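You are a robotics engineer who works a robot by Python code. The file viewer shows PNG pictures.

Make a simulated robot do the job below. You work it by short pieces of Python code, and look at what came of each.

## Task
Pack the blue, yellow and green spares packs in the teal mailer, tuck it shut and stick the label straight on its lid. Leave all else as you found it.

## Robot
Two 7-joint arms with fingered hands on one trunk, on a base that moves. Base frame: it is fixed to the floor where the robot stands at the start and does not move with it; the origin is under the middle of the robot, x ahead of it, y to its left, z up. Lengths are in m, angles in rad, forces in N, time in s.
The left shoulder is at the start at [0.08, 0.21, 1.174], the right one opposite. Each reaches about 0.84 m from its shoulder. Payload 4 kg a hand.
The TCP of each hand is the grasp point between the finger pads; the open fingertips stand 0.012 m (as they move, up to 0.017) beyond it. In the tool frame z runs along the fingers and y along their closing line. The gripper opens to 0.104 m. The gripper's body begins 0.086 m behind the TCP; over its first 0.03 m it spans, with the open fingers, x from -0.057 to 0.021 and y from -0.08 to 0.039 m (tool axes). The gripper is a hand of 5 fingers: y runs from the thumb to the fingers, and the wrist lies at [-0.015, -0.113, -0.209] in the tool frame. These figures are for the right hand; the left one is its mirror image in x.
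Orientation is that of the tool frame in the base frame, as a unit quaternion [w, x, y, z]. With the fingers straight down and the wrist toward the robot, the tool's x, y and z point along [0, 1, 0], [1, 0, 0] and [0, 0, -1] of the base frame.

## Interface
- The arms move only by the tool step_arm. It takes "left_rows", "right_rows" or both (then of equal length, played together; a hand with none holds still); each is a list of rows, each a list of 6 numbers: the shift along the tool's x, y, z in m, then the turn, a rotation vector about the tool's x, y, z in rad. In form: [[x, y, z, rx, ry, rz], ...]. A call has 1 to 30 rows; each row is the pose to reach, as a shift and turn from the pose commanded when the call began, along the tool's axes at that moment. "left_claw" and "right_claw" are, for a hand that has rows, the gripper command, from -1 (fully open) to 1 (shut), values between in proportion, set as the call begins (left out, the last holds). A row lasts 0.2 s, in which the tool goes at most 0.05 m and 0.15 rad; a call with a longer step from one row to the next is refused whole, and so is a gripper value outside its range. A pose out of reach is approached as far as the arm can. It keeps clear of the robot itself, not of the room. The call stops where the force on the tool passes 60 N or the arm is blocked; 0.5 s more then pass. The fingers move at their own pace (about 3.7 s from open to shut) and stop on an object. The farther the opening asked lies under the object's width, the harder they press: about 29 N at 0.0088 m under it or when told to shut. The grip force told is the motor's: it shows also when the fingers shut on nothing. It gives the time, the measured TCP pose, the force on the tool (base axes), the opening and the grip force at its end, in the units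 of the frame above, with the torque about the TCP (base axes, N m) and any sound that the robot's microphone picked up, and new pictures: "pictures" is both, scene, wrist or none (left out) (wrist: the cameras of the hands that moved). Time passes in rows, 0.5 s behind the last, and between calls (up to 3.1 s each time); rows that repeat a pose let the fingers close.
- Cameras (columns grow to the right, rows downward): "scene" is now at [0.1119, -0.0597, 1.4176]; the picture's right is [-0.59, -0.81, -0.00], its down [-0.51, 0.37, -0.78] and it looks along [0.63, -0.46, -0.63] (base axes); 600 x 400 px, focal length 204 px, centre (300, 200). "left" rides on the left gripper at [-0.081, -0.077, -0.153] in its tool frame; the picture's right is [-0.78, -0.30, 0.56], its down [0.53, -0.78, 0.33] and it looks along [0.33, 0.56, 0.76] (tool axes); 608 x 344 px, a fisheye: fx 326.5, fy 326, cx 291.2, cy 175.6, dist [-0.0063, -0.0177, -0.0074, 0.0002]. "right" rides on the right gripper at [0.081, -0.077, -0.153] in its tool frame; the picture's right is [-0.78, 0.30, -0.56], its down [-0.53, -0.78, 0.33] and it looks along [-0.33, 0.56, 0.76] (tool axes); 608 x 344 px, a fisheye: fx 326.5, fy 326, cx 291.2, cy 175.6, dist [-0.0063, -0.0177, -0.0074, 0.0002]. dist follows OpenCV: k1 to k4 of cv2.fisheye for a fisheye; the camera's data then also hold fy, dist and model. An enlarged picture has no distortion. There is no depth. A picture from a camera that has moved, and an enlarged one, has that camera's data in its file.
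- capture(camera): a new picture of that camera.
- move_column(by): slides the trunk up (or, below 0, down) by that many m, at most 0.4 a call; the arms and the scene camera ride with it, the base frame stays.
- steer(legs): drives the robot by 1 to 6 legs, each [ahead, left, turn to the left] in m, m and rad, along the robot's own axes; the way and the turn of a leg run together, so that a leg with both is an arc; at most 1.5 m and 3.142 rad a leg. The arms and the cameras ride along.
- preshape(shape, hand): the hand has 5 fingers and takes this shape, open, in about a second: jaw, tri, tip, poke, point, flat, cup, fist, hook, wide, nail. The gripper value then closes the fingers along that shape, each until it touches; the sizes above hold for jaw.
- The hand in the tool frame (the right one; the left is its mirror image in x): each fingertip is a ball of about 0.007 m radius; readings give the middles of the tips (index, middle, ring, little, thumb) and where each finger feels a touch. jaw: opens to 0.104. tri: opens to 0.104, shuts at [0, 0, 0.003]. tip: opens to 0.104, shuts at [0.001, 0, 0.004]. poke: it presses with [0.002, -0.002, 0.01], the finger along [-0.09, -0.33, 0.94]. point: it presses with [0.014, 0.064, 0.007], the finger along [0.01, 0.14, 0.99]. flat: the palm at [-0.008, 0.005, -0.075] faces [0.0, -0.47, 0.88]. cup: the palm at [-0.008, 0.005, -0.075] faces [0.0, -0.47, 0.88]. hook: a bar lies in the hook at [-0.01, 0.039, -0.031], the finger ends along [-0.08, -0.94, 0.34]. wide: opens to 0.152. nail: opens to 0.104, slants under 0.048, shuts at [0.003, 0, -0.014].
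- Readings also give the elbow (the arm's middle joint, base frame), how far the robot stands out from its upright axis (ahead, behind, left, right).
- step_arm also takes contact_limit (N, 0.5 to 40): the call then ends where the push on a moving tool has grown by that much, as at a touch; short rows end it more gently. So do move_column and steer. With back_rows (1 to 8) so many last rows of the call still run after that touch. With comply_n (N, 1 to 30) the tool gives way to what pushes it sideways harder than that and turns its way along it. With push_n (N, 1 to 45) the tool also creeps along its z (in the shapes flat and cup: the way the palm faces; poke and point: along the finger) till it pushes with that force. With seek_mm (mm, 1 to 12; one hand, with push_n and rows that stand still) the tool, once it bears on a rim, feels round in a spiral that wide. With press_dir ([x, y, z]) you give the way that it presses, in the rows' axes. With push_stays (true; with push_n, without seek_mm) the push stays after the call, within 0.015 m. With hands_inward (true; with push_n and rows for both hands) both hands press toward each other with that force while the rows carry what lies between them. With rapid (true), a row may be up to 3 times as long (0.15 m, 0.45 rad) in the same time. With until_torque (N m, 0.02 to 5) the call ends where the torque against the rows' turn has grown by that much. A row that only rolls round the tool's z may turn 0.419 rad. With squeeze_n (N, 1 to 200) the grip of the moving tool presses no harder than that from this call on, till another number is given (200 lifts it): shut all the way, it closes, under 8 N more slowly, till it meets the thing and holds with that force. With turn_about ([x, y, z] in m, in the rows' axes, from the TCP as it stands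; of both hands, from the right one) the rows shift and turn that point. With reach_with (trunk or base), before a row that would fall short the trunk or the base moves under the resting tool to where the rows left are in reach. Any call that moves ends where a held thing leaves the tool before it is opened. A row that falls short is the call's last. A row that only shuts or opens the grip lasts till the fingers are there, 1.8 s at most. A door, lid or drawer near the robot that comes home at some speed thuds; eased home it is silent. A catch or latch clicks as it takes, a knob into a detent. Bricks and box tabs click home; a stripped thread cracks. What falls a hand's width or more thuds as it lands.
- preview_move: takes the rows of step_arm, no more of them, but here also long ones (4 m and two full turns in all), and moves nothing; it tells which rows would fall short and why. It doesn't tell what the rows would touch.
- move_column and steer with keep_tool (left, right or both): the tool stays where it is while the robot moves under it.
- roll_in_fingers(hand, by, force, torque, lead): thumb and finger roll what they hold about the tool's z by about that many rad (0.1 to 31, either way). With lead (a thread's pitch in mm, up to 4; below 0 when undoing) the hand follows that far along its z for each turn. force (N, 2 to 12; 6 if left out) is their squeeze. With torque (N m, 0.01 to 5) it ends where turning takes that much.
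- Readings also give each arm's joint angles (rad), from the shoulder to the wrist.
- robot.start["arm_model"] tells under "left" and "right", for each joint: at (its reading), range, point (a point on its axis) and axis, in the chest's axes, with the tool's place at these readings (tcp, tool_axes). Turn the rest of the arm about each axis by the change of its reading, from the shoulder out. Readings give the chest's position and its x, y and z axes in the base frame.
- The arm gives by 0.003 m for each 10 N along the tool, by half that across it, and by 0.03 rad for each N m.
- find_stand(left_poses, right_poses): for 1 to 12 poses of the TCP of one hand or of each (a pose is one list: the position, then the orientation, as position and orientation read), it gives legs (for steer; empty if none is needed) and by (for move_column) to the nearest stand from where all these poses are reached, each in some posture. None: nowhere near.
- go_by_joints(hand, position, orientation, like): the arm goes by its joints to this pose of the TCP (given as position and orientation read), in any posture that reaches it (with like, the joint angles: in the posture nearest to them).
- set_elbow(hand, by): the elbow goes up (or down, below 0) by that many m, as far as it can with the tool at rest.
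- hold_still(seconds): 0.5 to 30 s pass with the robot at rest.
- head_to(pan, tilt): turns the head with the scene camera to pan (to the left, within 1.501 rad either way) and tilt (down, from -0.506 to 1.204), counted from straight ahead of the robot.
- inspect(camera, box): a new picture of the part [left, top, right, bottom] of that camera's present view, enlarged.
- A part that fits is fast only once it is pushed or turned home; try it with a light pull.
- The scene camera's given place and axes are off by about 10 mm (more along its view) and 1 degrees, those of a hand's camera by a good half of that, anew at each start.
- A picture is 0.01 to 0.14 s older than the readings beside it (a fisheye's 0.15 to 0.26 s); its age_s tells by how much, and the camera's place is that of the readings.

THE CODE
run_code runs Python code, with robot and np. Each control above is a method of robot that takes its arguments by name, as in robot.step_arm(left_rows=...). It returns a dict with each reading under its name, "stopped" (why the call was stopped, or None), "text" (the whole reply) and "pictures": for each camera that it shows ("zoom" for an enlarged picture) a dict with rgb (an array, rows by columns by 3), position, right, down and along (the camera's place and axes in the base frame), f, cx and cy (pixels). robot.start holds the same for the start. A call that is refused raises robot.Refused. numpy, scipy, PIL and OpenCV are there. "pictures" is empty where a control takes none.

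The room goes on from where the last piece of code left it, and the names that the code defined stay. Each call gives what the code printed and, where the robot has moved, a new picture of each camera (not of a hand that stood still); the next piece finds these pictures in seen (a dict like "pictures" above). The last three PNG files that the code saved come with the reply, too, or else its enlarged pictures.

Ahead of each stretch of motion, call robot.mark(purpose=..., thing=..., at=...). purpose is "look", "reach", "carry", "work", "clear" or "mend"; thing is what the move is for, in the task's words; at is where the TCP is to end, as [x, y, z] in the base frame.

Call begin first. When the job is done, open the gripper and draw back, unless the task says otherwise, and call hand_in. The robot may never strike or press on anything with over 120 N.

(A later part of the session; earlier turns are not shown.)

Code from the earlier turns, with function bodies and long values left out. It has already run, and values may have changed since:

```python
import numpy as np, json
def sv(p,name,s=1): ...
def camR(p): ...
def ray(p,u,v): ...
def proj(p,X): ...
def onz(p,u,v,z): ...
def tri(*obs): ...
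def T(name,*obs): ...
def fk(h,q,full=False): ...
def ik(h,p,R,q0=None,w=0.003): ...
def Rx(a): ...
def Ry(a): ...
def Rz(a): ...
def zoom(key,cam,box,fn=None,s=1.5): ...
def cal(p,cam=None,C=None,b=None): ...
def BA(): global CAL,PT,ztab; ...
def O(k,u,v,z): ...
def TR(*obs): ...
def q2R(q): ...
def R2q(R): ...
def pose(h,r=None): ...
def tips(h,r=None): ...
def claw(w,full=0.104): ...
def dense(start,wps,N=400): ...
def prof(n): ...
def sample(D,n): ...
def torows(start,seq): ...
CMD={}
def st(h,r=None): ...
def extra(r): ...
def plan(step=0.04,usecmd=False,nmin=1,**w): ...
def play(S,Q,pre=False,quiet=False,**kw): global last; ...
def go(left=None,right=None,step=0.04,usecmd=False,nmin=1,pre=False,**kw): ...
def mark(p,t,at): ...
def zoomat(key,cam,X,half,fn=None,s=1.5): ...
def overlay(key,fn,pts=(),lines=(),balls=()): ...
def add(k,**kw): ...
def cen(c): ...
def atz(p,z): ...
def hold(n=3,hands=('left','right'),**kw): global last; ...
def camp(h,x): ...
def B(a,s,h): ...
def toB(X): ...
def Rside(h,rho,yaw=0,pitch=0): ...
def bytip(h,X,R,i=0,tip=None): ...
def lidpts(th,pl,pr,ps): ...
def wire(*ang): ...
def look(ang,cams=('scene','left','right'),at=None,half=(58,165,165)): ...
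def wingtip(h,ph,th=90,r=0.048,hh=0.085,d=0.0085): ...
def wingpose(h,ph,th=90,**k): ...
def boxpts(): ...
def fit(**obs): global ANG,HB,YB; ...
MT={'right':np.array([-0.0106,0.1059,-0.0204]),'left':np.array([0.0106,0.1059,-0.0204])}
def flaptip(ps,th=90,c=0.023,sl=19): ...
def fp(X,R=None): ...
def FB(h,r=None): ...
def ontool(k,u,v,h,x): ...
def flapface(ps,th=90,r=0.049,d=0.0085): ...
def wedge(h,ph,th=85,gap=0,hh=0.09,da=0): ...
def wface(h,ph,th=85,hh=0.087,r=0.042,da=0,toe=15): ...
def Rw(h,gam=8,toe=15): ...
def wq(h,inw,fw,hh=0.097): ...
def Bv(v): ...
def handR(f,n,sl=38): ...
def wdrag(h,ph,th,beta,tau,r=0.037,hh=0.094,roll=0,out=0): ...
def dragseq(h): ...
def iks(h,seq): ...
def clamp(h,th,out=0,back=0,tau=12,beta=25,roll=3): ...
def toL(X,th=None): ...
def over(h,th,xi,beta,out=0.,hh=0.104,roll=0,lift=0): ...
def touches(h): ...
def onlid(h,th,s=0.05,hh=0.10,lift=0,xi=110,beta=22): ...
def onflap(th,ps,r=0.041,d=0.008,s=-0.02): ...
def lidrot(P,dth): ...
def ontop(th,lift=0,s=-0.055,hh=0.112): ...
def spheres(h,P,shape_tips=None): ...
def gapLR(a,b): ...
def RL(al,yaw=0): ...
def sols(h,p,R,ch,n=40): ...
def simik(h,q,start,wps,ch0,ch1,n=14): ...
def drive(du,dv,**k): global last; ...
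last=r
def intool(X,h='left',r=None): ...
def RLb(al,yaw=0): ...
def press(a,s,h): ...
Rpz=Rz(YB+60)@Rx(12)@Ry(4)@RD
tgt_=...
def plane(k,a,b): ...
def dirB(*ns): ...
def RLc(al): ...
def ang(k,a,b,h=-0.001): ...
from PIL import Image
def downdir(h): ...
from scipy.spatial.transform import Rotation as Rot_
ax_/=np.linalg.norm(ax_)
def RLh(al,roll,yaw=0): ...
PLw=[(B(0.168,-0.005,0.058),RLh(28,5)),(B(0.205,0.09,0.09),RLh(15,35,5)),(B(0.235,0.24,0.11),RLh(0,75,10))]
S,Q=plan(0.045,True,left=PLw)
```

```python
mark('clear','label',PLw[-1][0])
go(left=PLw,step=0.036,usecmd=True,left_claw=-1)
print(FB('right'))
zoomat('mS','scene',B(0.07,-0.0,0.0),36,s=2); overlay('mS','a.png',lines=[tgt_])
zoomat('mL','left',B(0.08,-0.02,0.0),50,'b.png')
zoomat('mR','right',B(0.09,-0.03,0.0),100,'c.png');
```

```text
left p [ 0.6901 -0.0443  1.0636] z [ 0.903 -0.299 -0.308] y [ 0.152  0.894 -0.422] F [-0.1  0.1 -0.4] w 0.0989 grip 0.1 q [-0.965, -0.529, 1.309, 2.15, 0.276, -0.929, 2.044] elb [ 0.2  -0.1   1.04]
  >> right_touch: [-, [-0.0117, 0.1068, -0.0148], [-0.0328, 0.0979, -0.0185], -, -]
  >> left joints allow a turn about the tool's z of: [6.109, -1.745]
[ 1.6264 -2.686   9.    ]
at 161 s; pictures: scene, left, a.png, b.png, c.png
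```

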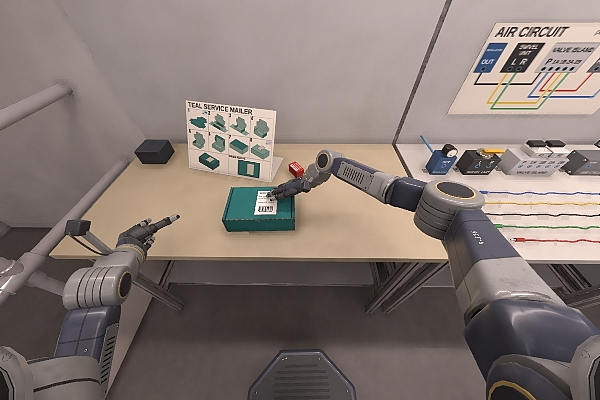

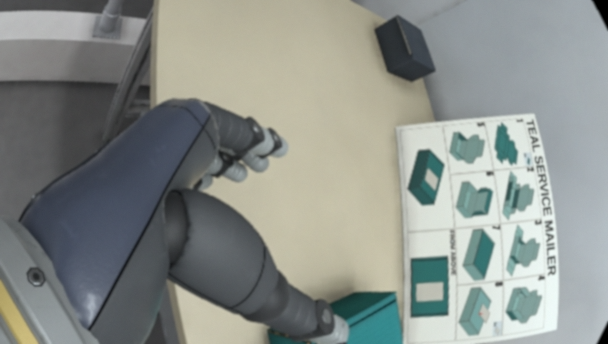

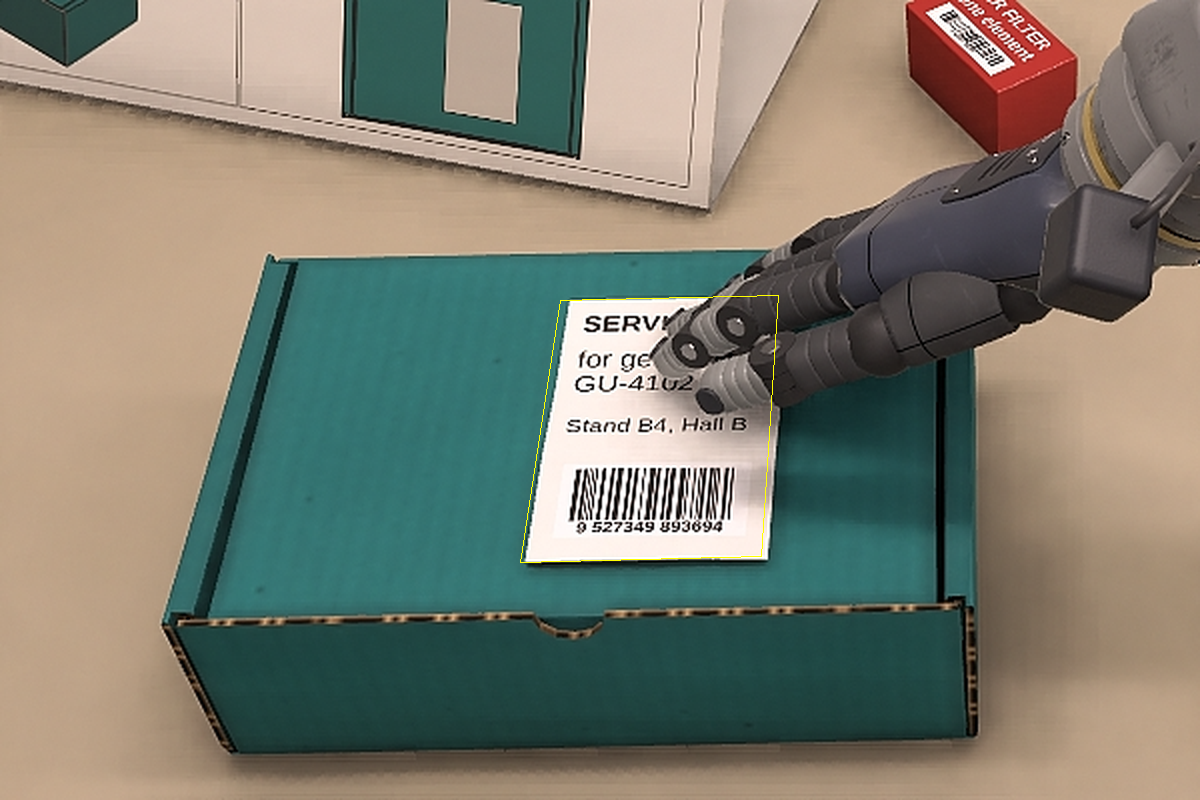

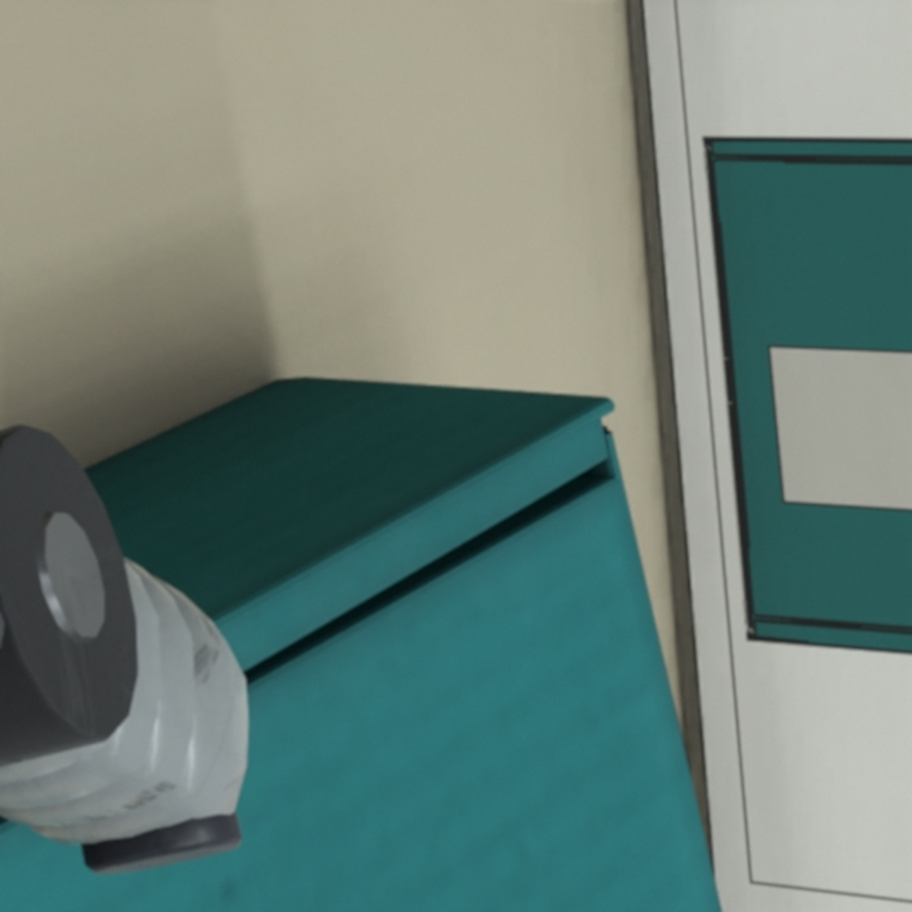

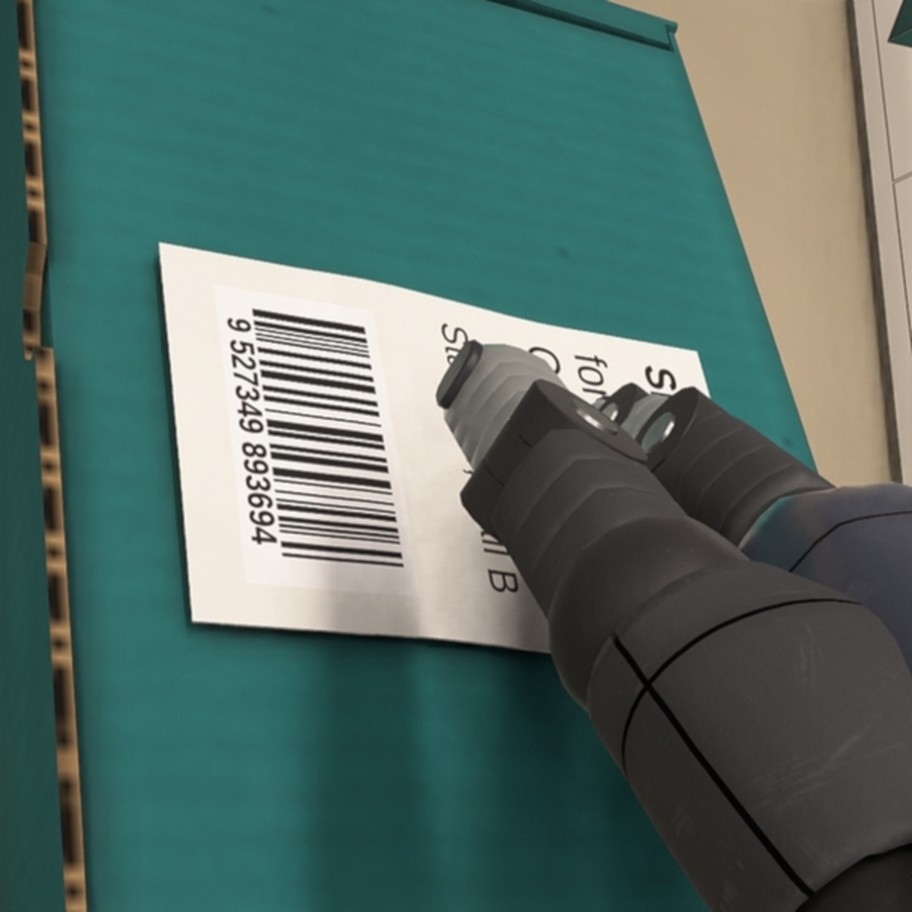

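```python
CMD['right']=press(0.044,-0.031,0.0015)
PR=press(0.078,-0.016,0.004)
mark('work','label',PR[0])
go(right=[press(0.046,-0.030,0.014),press(0.061,-0.023,0.021),press(0.076,-0.017,0.015),PR],step=0.012,usecmd=True); print(FB('right'),[toB(t).round(4) for t in tips('right')])
hold(3,('right',),push_n=9,press_dir=downdir('right'))
print(FB('right'),[toB(t).round(4) for t in tips('right')])
def lab2():
    zoomat('mS','scene',B(0.07,-0.0,0.0),36,'a.png',s=2)
    zoomat('mR','right',B(0.09,-0.03,0.0),100,'c.png')
lab2()
```

```text
right p [ 0.789  -0.3827  0.9472] z [-0.205  0.039 -0.978] y [ 0.466  0.883 -0.062] F [-1.2 -2.3  5.4] w 0.0961 grip 0.1 q [0.215, 1.319, -1.679, 0.944, 1.862, -0.859, -0.445] elb [ 0.6  -0.72  1.23]
  >> right_touch: [-, [-0.0121, 0.1086, -0.0155], [-0.0335, 0.0993, -0.0206], -, -]
  >> right joints allow a turn about the tool's z of: [2.269, -0.698]
[ 1.235  -2.3162  5.4   ] [array([ 0.1013, -0.0123,  0.0149]), array([ 0.0778, -0.0129,  0.0061]), array([ 0.0625, -0.0314,  0.0059]), array([ 0.0528, -0.064 ,  0.0132]), array([ 0.1392, -0.033 ,  0.044 ])]
right p [ 0.7899 -0.382   0.9466] z [-0.201  0.045 -0.979] y [ 0.467  0.883 -0.055] F [-1.5 -2.3  8.3] w 0.0961 grip 0.1 q [0.216, 1.314, -1.676, 0.946, 1.861, -0.852, -0.45] elb [ 0.6  -0.72  1.22]
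   tips [[0.012, 0.0959, -0.0253], [-0.01, 0.1073, -0.0216], [-0.0319, 0.0977, -0.0246], [-0.0548, 0.0745, -0.0359], [0.0399, 0.0576, -0.047]]
  >> left_mean force: [-0.07, -0.01, -0.1]
  >> right_mean force: [-1.82, -1.75, 7.08]
  >> right_touch: [-, [-0.011, 0.1066, -0.0151], [-0.0331, 0.0976, -0.0206], -, -]
  >> right joints allow a turn about the tool's z of: [2.269, -0.698]
[ 1.0492 -2.2965  7.08  ] [array([ 0.1004, -0.0118,  0.0149]), array([ 0.0769, -0.0124,  0.0063]), array([ 0.0623, -0.0316,  0.0054]), array([ 0.0519, -0.0635,  0.0132]), array([ 0.1384, -0.0326,  0.0438])]
at 164 s; pictures: scene, right, a.png, c.png
```

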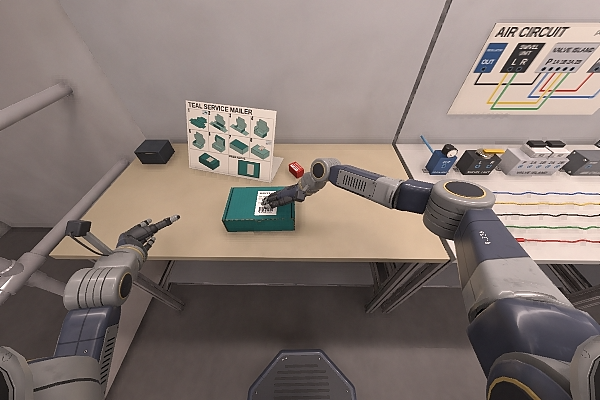

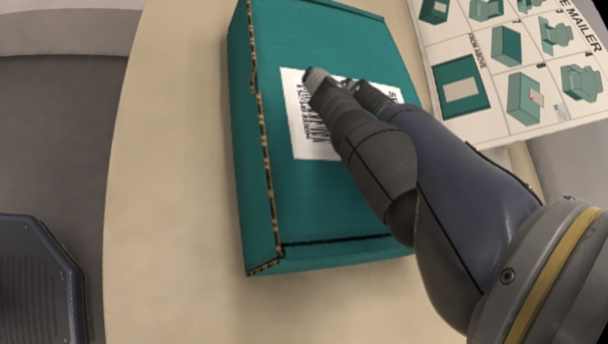

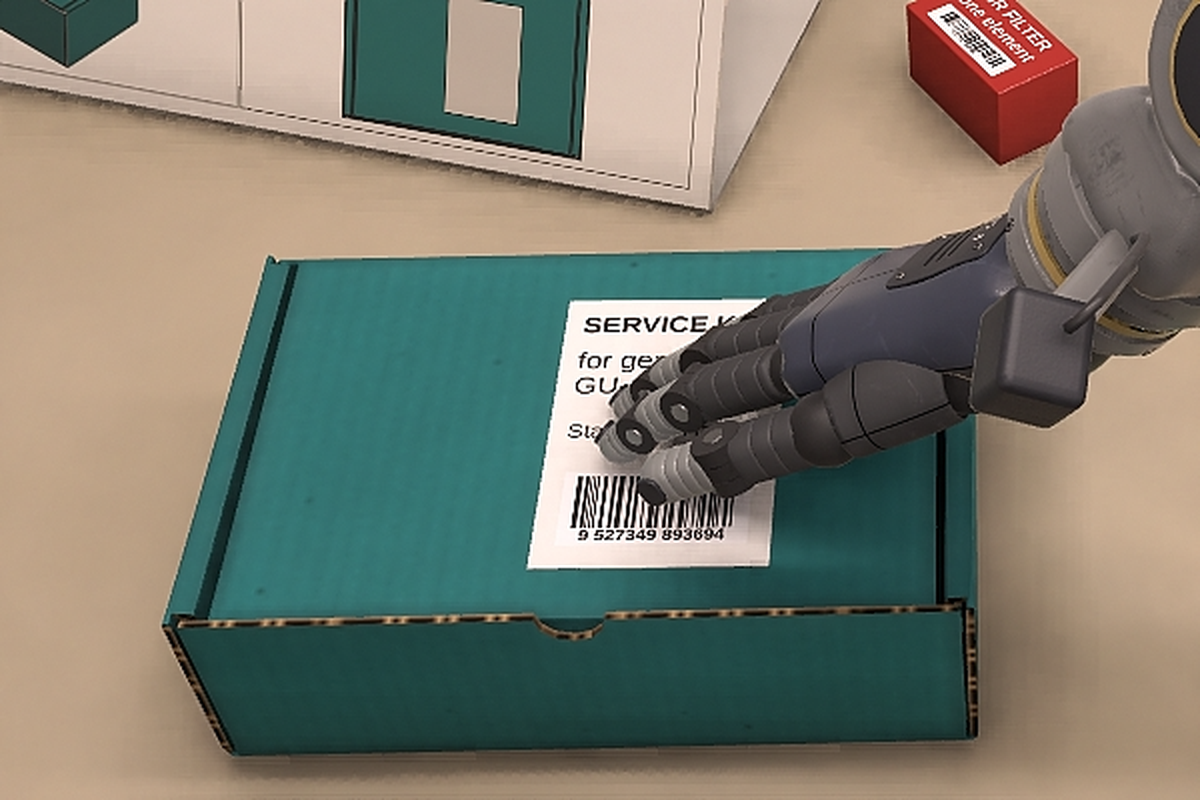

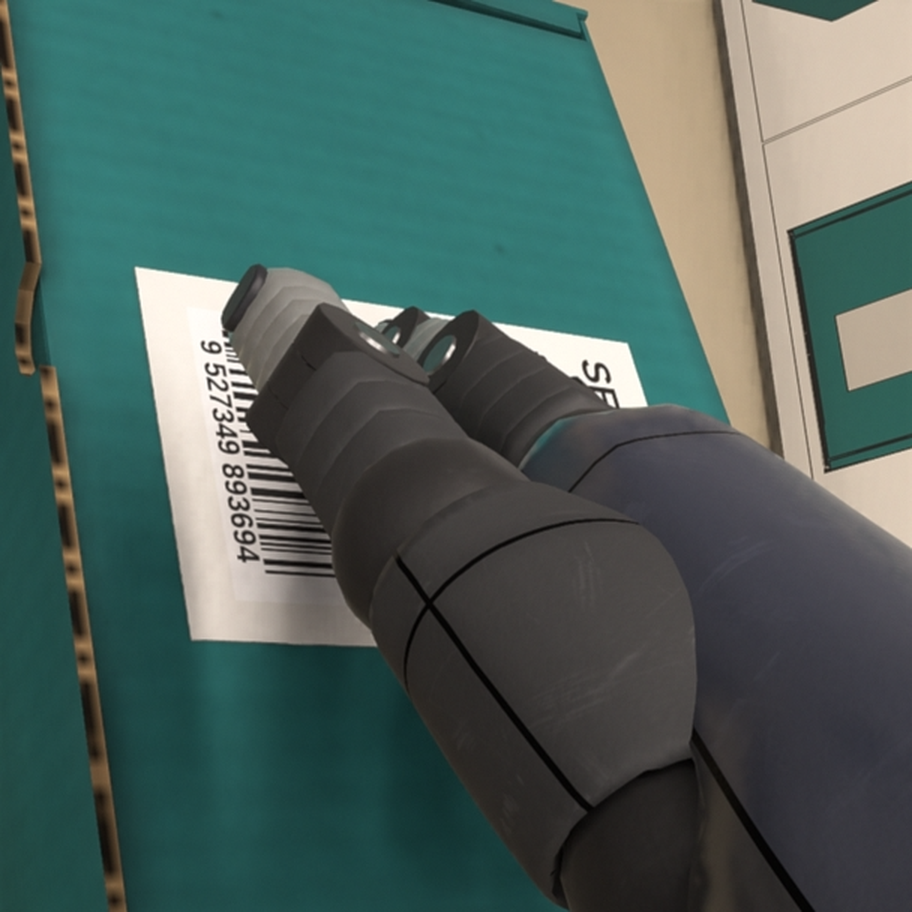

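```python
CMD['right']=press(0.078,-0.015,0.0015)
PR=press(0.121,-0.016,0.003)
mark('work','label',PR[0])
go(right=[press(0.080,-0.015,0.014),press(0.10,-0.0155,0.020),press(0.119,-0.016,0.014),PR],step=0.012,usecmd=True); print(FB('right'),[toB(t).round(4) for t in tips('right')])
hold(4,('right',),push_n=10,press_dir=downdir('right'))
print(FB('right'),[toB(t).round(4) for t in tips('right')])
lab2()
```

```text
right p [ 0.7469 -0.3855  0.9461] z [-0.209  0.04  -0.977] y [ 0.466  0.883 -0.064] F [-1.  -1.   4.8] w 0.0961 grip 0.0 q [0.312, 1.333, -1.756, 1.176, 1.778, -0.784, -0.279] elb [ 0.59 -0.74  1.23]
  >> right_touch: [-, [-0.0106, 0.108, -0.0167], [-0.0329, 0.0991, -0.02], -, -]
  >> right joints allow a turn about the tool's z of: [2.618, -1.047]
[ 1.0251 -0.9429  4.8   ] [array([ 0.1434, -0.0141,  0.0136]), array([ 0.1199, -0.0148,  0.0048]), array([ 0.1051, -0.0324,  0.0044]), array([ 0.0949, -0.0659,  0.0118]), array([ 0.1812, -0.0348,  0.0429])]
right p [ 0.7472 -0.3833  0.9457] z [-0.197  0.055 -0.979] y [ 0.466  0.884 -0.044] F [-0.7  0.   8.6] w 0.0961 grip 0.0 q [0.321, 1.323, -1.751, 1.183, 1.773, -0.766, -0.291] elb [ 0.58 -0.75  1.23]
   tips [[0.012, 0.0959, -0.0253], [-0.0098, 0.1062, -0.0189], [-0.0332, 0.0964, -0.024], [-0.0548, 0.0745, -0.0359], [0.0399, 0.0576, -0.047]]
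  >> left_mean force: [0.37, 0.02, -0.19]
  >> right_mean force: [-1.22, -1.14, 8.47]
  >> right_touch: [-, [-0.0109, 0.1059, -0.0145], [-0.0339, 0.097, -0.0192], -, -]
  >> right joints allow a turn about the tool's z of: [2.618, -1.047]
[ 0.7155 -1.5087  8.47  ] [array([ 0.1433, -0.0122,  0.0151]), array([ 0.121 , -0.0134,  0.004 ]), array([ 0.1048, -0.0336,  0.0048]), array([ 0.0948, -0.0639,  0.0131]), array([ 0.1815, -0.0334,  0.0436])]
at 167 s; pictures: scene, right, a.png, c.png
```

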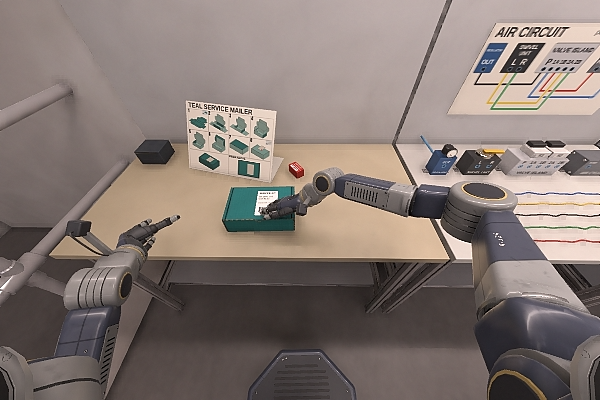

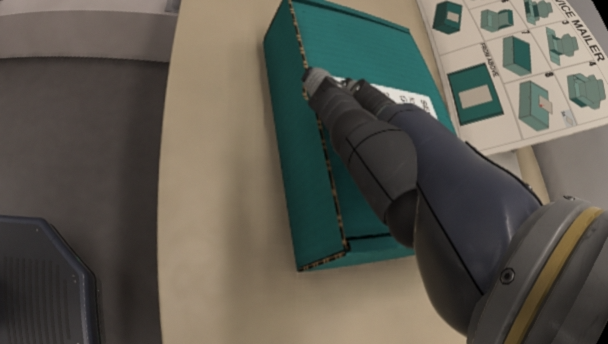

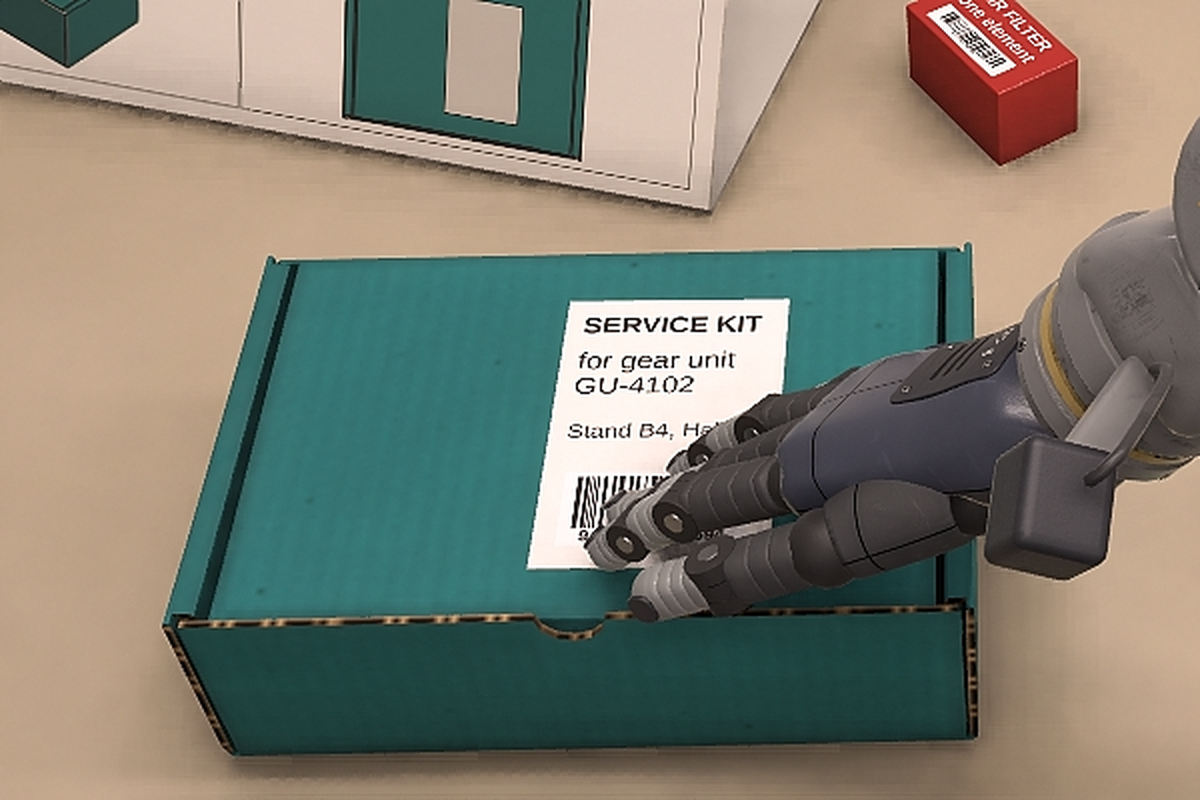

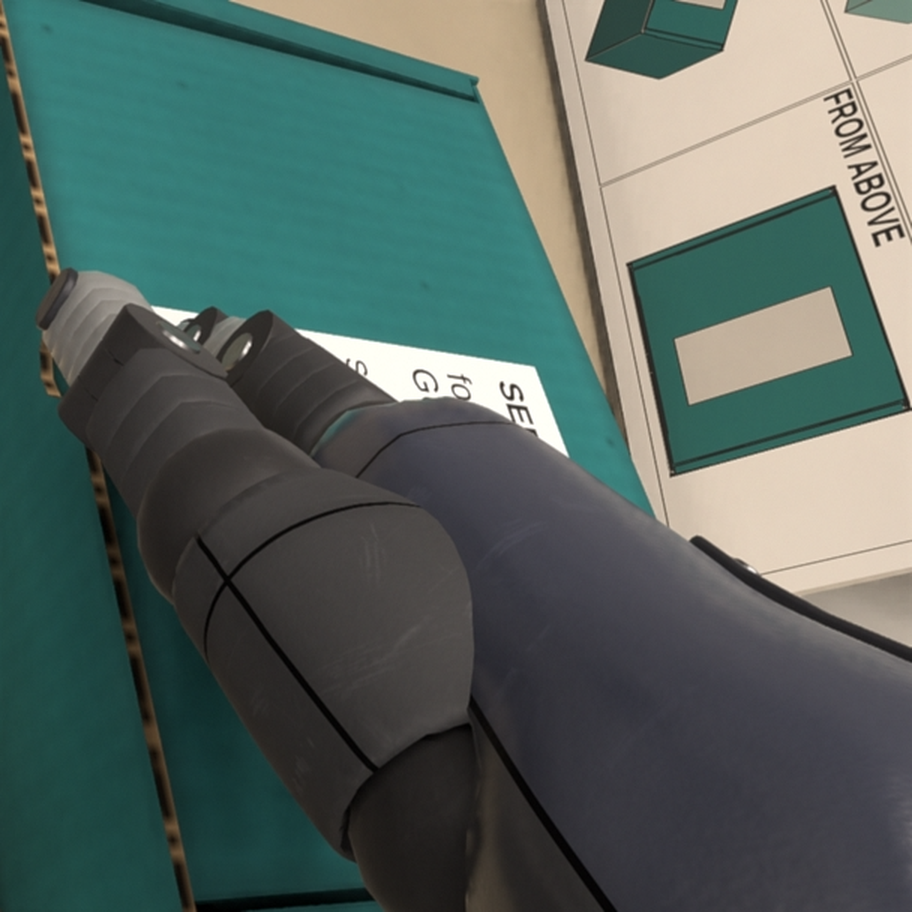

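```python
CMD['right']=press(0.121,-0.015,0.0)
Rend=Rz(-15)@Rpz
PRw=[press(0.123,-0.018,0.025),bytip('right',B(0.15,-0.08,0.07),Rz(-6)@Rpz,tip=MT['right']),bytip('right',B(0.19,-0.19,0.09),Rend,tip=MT['right'])]
S,Q=plan(0.035,True,right=PRw); r_=play(S,Q,pre=True); iks('right',PRw)
print([toB(p+R@MT['right']).round(3) for p,R in Q['right']])
if 'every row is in reach' in r_['text']:
    mark('clear','label',PRw[-1][0]); play(S,Q,right_claw=-1)
    zoomat('mS','scene',B(0.07,-0.0,0.0),36,'a.png',s=2)
    zoomat('mS2','scene',B(0.08,-0.022,0.0),18,'b.png',s=2)
    zoomat('mR','right',B(0.09,-0.03,0.0),70,'c.png')
```

```text
9 rows; every row is in reach
right fingertips at the last pose, as now bent (base frame): [[0.484, -0.71, 1.052], [0.5, -0.725, 1.041], [0.502, -0.75, 1.042], [0.492, -0.781, 1.051], [0.441, -0.705, 1.082]]
right [ 0.34  1.24 -1.54  1.2   1.59 -0.95 -0.24] 0.0 elb [ 0.58 -0.75  1.2 ] wr [ 0.75 -0.5   1.18] cam [ 0.67 -0.42  1.14]
right [ 0.59  1.22 -1.48  1.53  1.44 -1.07 -0.03] 0.0 elb [ 0.54 -0.81  1.19] wr [ 0.7  -0.56  1.22] cam [ 0.63 -0.47  1.18]
right [ 1.01  1.19 -1.5   1.86  1.41 -1.16  0.05] 0.0 elb [ 0.45 -0.88  1.19] wr [ 0.64 -0.65  1.24] cam [ 0.58 -0.56  1.2 ]
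[array([ 0.122, -0.016,  0.012]), array([ 0.124, -0.024,  0.035]), array([ 0.134, -0.046,  0.054]), array([ 0.146, -0.071,  0.067]), array([ 0.158, -0.1  ,  0.076]), array([ 0.169, -0.129,  0.083]), array([ 0.179, -0.159,  0.088]), array([ 0.187, -0.181,  0.09 ]), array([ 0.19, -0.19,  0.09])]
right p [ 0.6597 -0.5418  1.0322] z [-0.198  0.081 -0.977] y [ 0.673  0.736 -0.075] F [-0.5  0.2 -0.7] w 0.0961 grip 0.0 q [0.97, 1.588, -1.791, 1.866, 1.689, -0.773, 0.072] elb [ 0.47 -0.9   1.3 ]
  >> right joints allow a turn about the tool's z of: [0.349, -2.967]
at 169 s; pictures: scene, right, a.png, b.png, c.png
```

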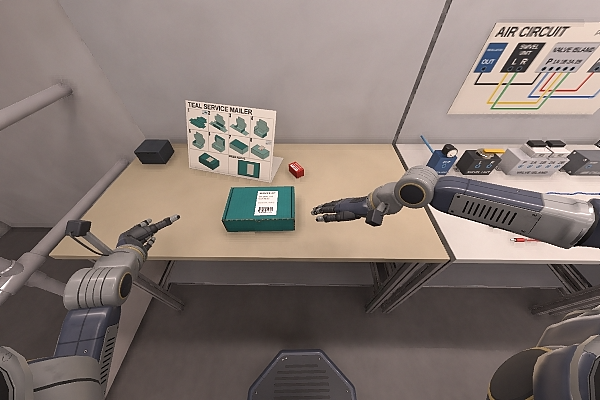

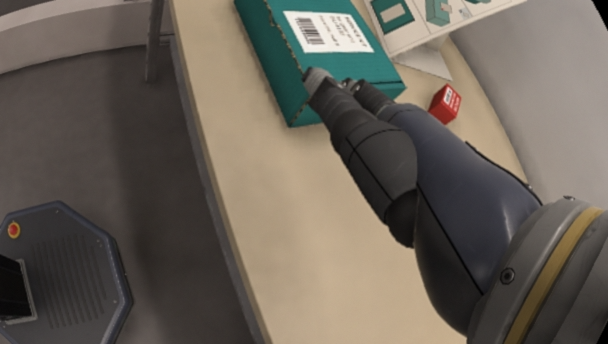

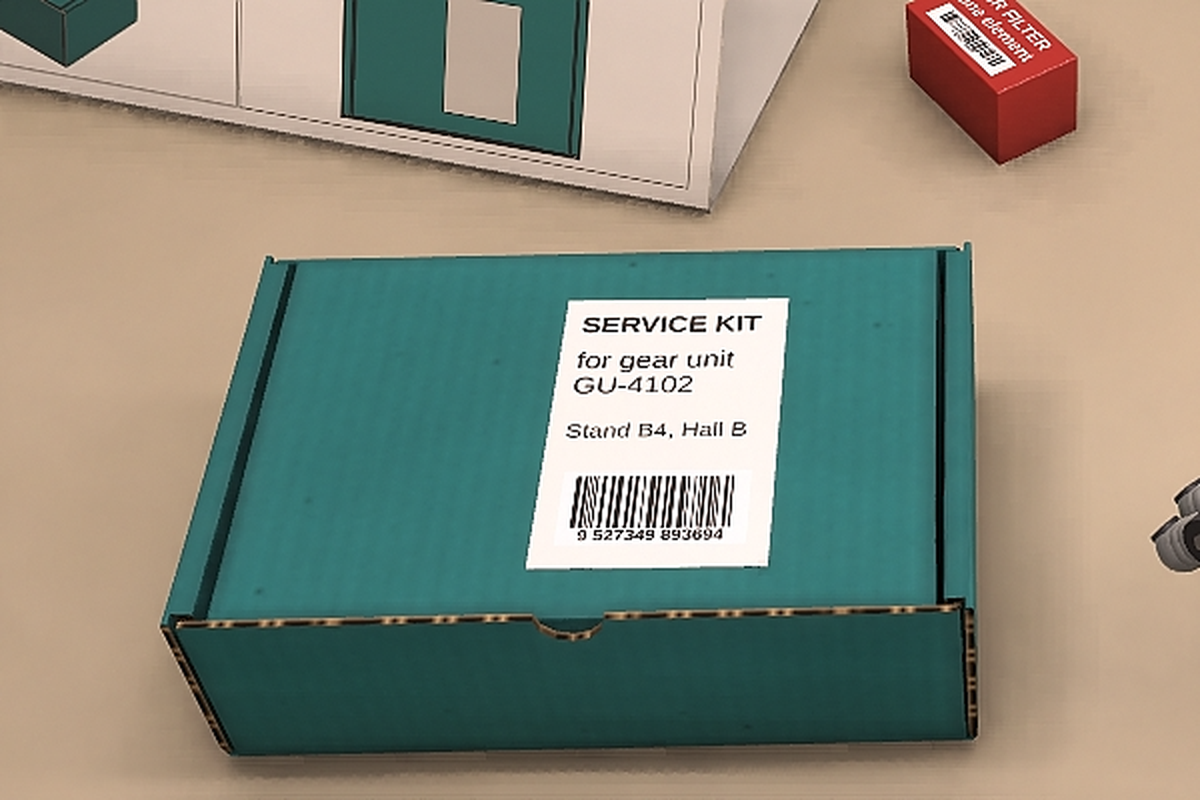

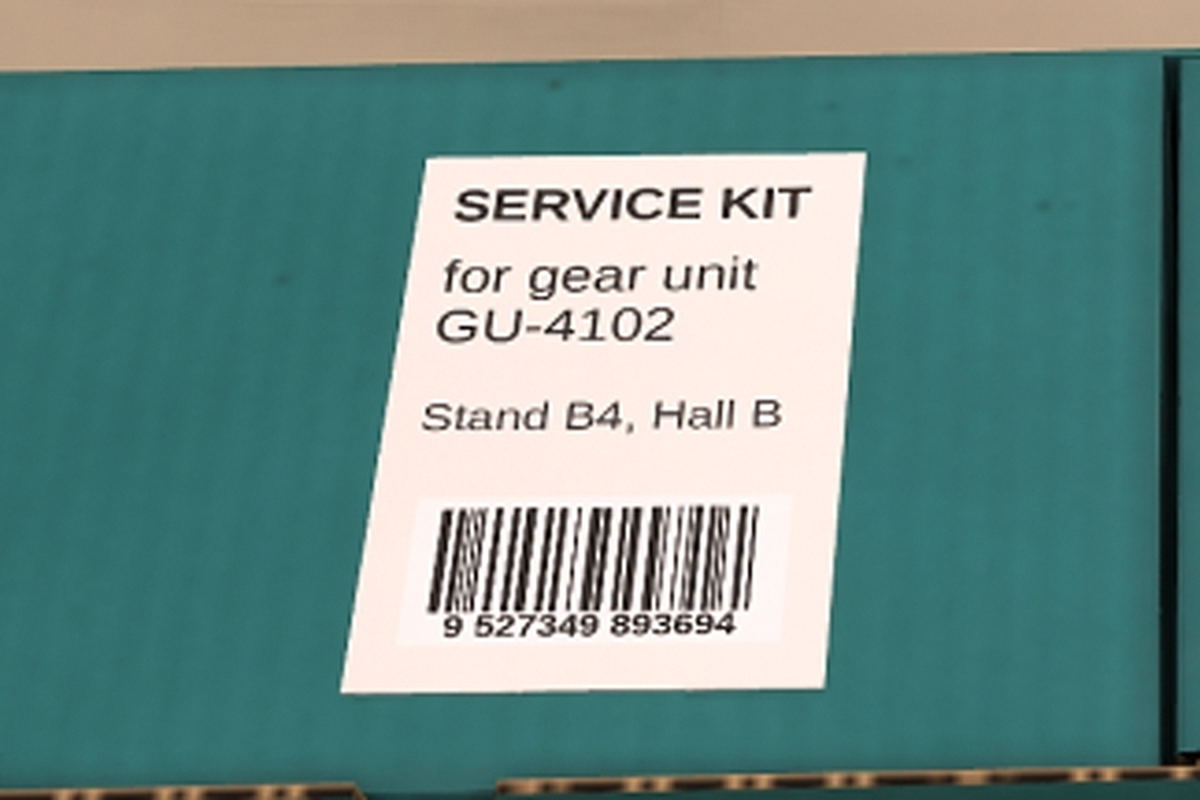

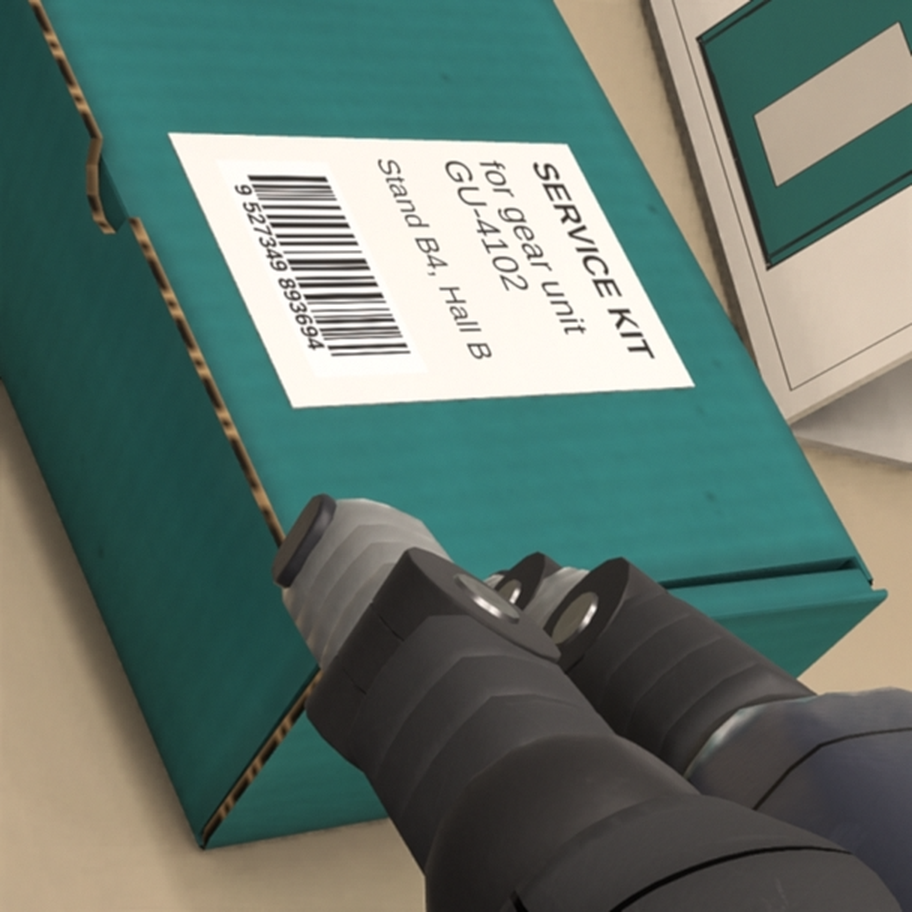

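```python
print('far',ang('mS2',(427,157),(867,152)),'near',ang('mS2',(340,693),(825,687),-0.003))
print('hinge',ang('mS2',(0,72),(1160,50),0.0),'front',ang('mS',(180,623),(950,607),0.0))
print('R far',ang('mR',(567,144),(695,386)),'near',ang('mR',(168,132),(292,407),-0.003),'hinge',ang('mR',(555,0),(860,556),0.0))
im=Image.fromarray(robot.start['pictures']['scene']['rgb']); im.resize((1200,800),Image.LANCZOS).save('a.png')
im=Image.fromarray(robot.capture(camera='scene')['pictures']['scene']['rgb']); im.resize((1200,800),Image.LANCZOS).save('b.png')
print(last['left_gripper_width'],last['right_gripper_width'],last.get('left_touch'),last.get('right_touch'))
```

```text
far (array([ 0.0216,  0.0149, -0.001 ]), array([ 0.0227, -0.0619, -0.001 ]), np.float64(-0.9)) near (array([ 0.1374,  0.0161, -0.003 ]), array([ 0.1385, -0.0604, -0.003 ]), np.float64(-0.8))
hinge (array([-0.0009,  0.0928,  0.    ]), array([ 0.    , -0.1129,  0.    ]), np.float64(-0.2)) front (array([0.1577, 0.1193, 0.    ]), array([ 0.1586, -0.1179,  0.    ]), np.float64(-0.2))
R far (array([ 0.0244,  0.015 , -0.001 ]), array([ 0.0251, -0.061 , -0.001 ]), np.float64(-0.6)) near (array([ 0.1394,  0.0158, -0.003 ]), array([ 0.1406, -0.0602, -0.003 ]), np.float64(-0.9)) hinge (array([0.0024, 0.0643, 0.    ]), array([ 0.0027, -0.1136,  0.    ]), np.float64(-0.1))
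0.0989 0.0961 None None
at 169 s; pictures: a.png, b.png
```

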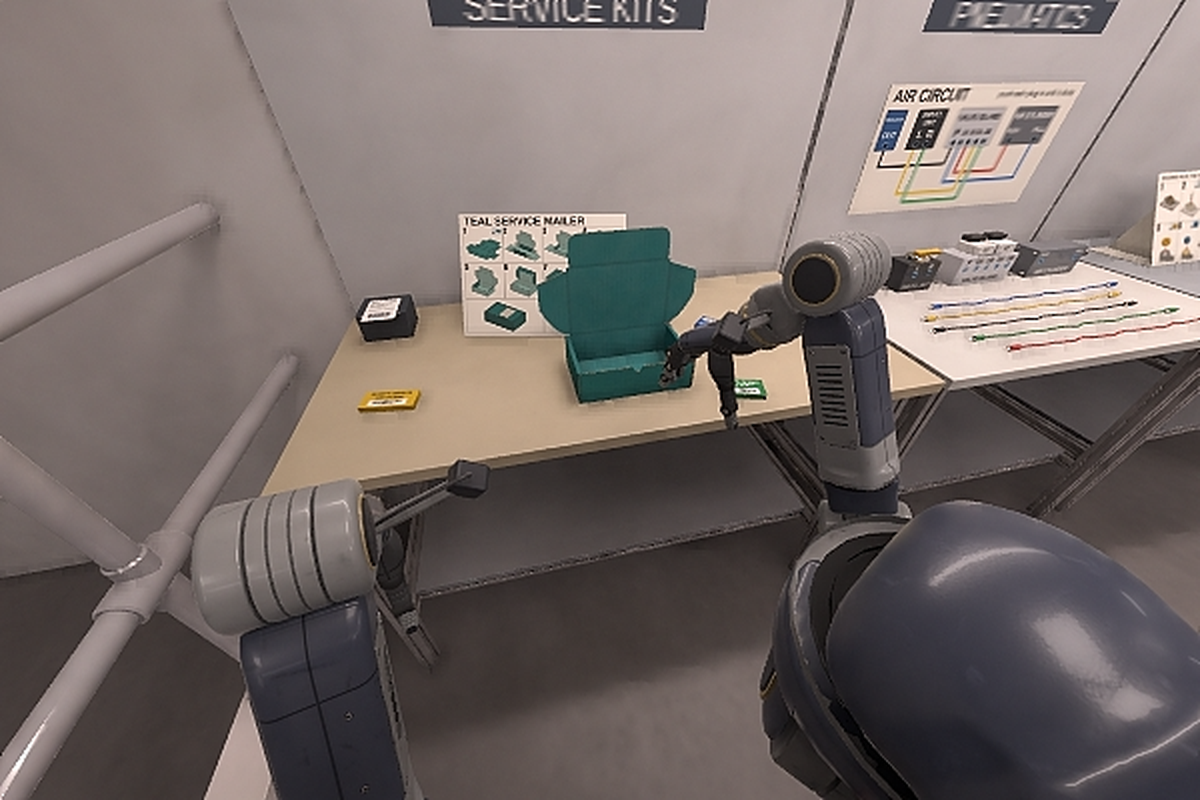

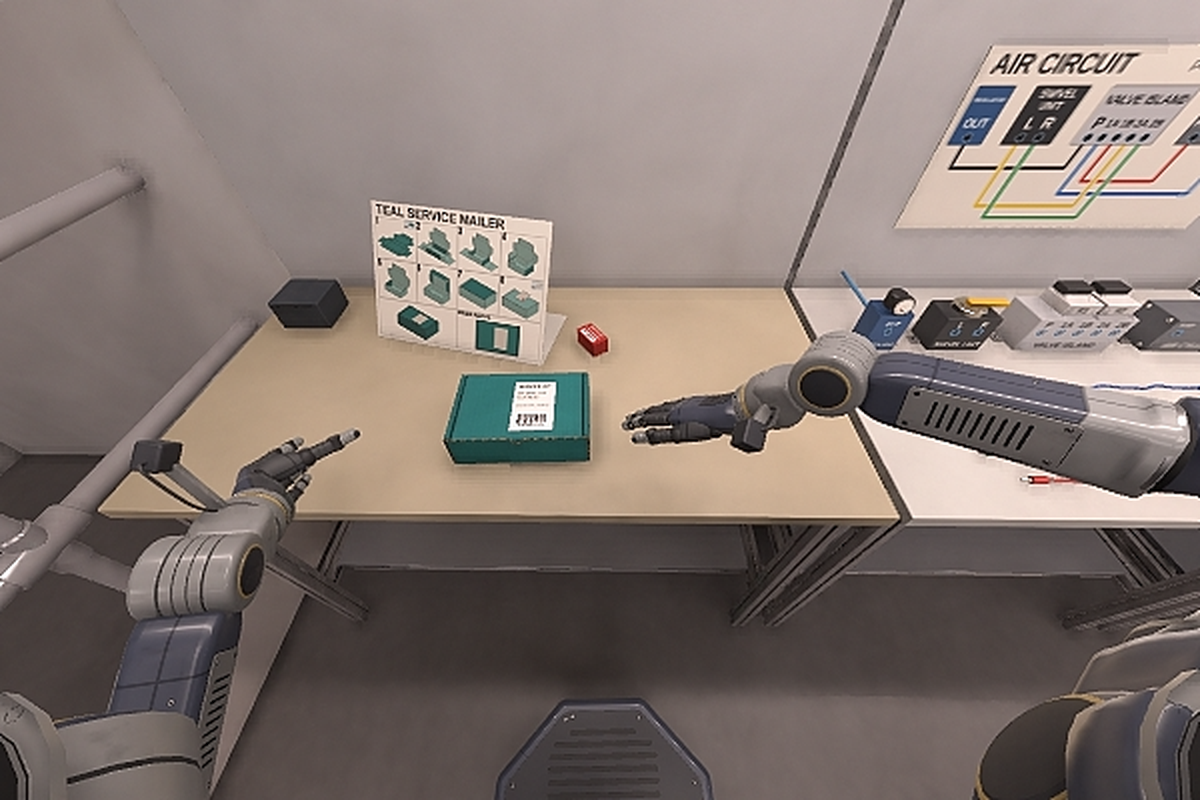

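Request:
hand_in()

```text
Handed in.
```

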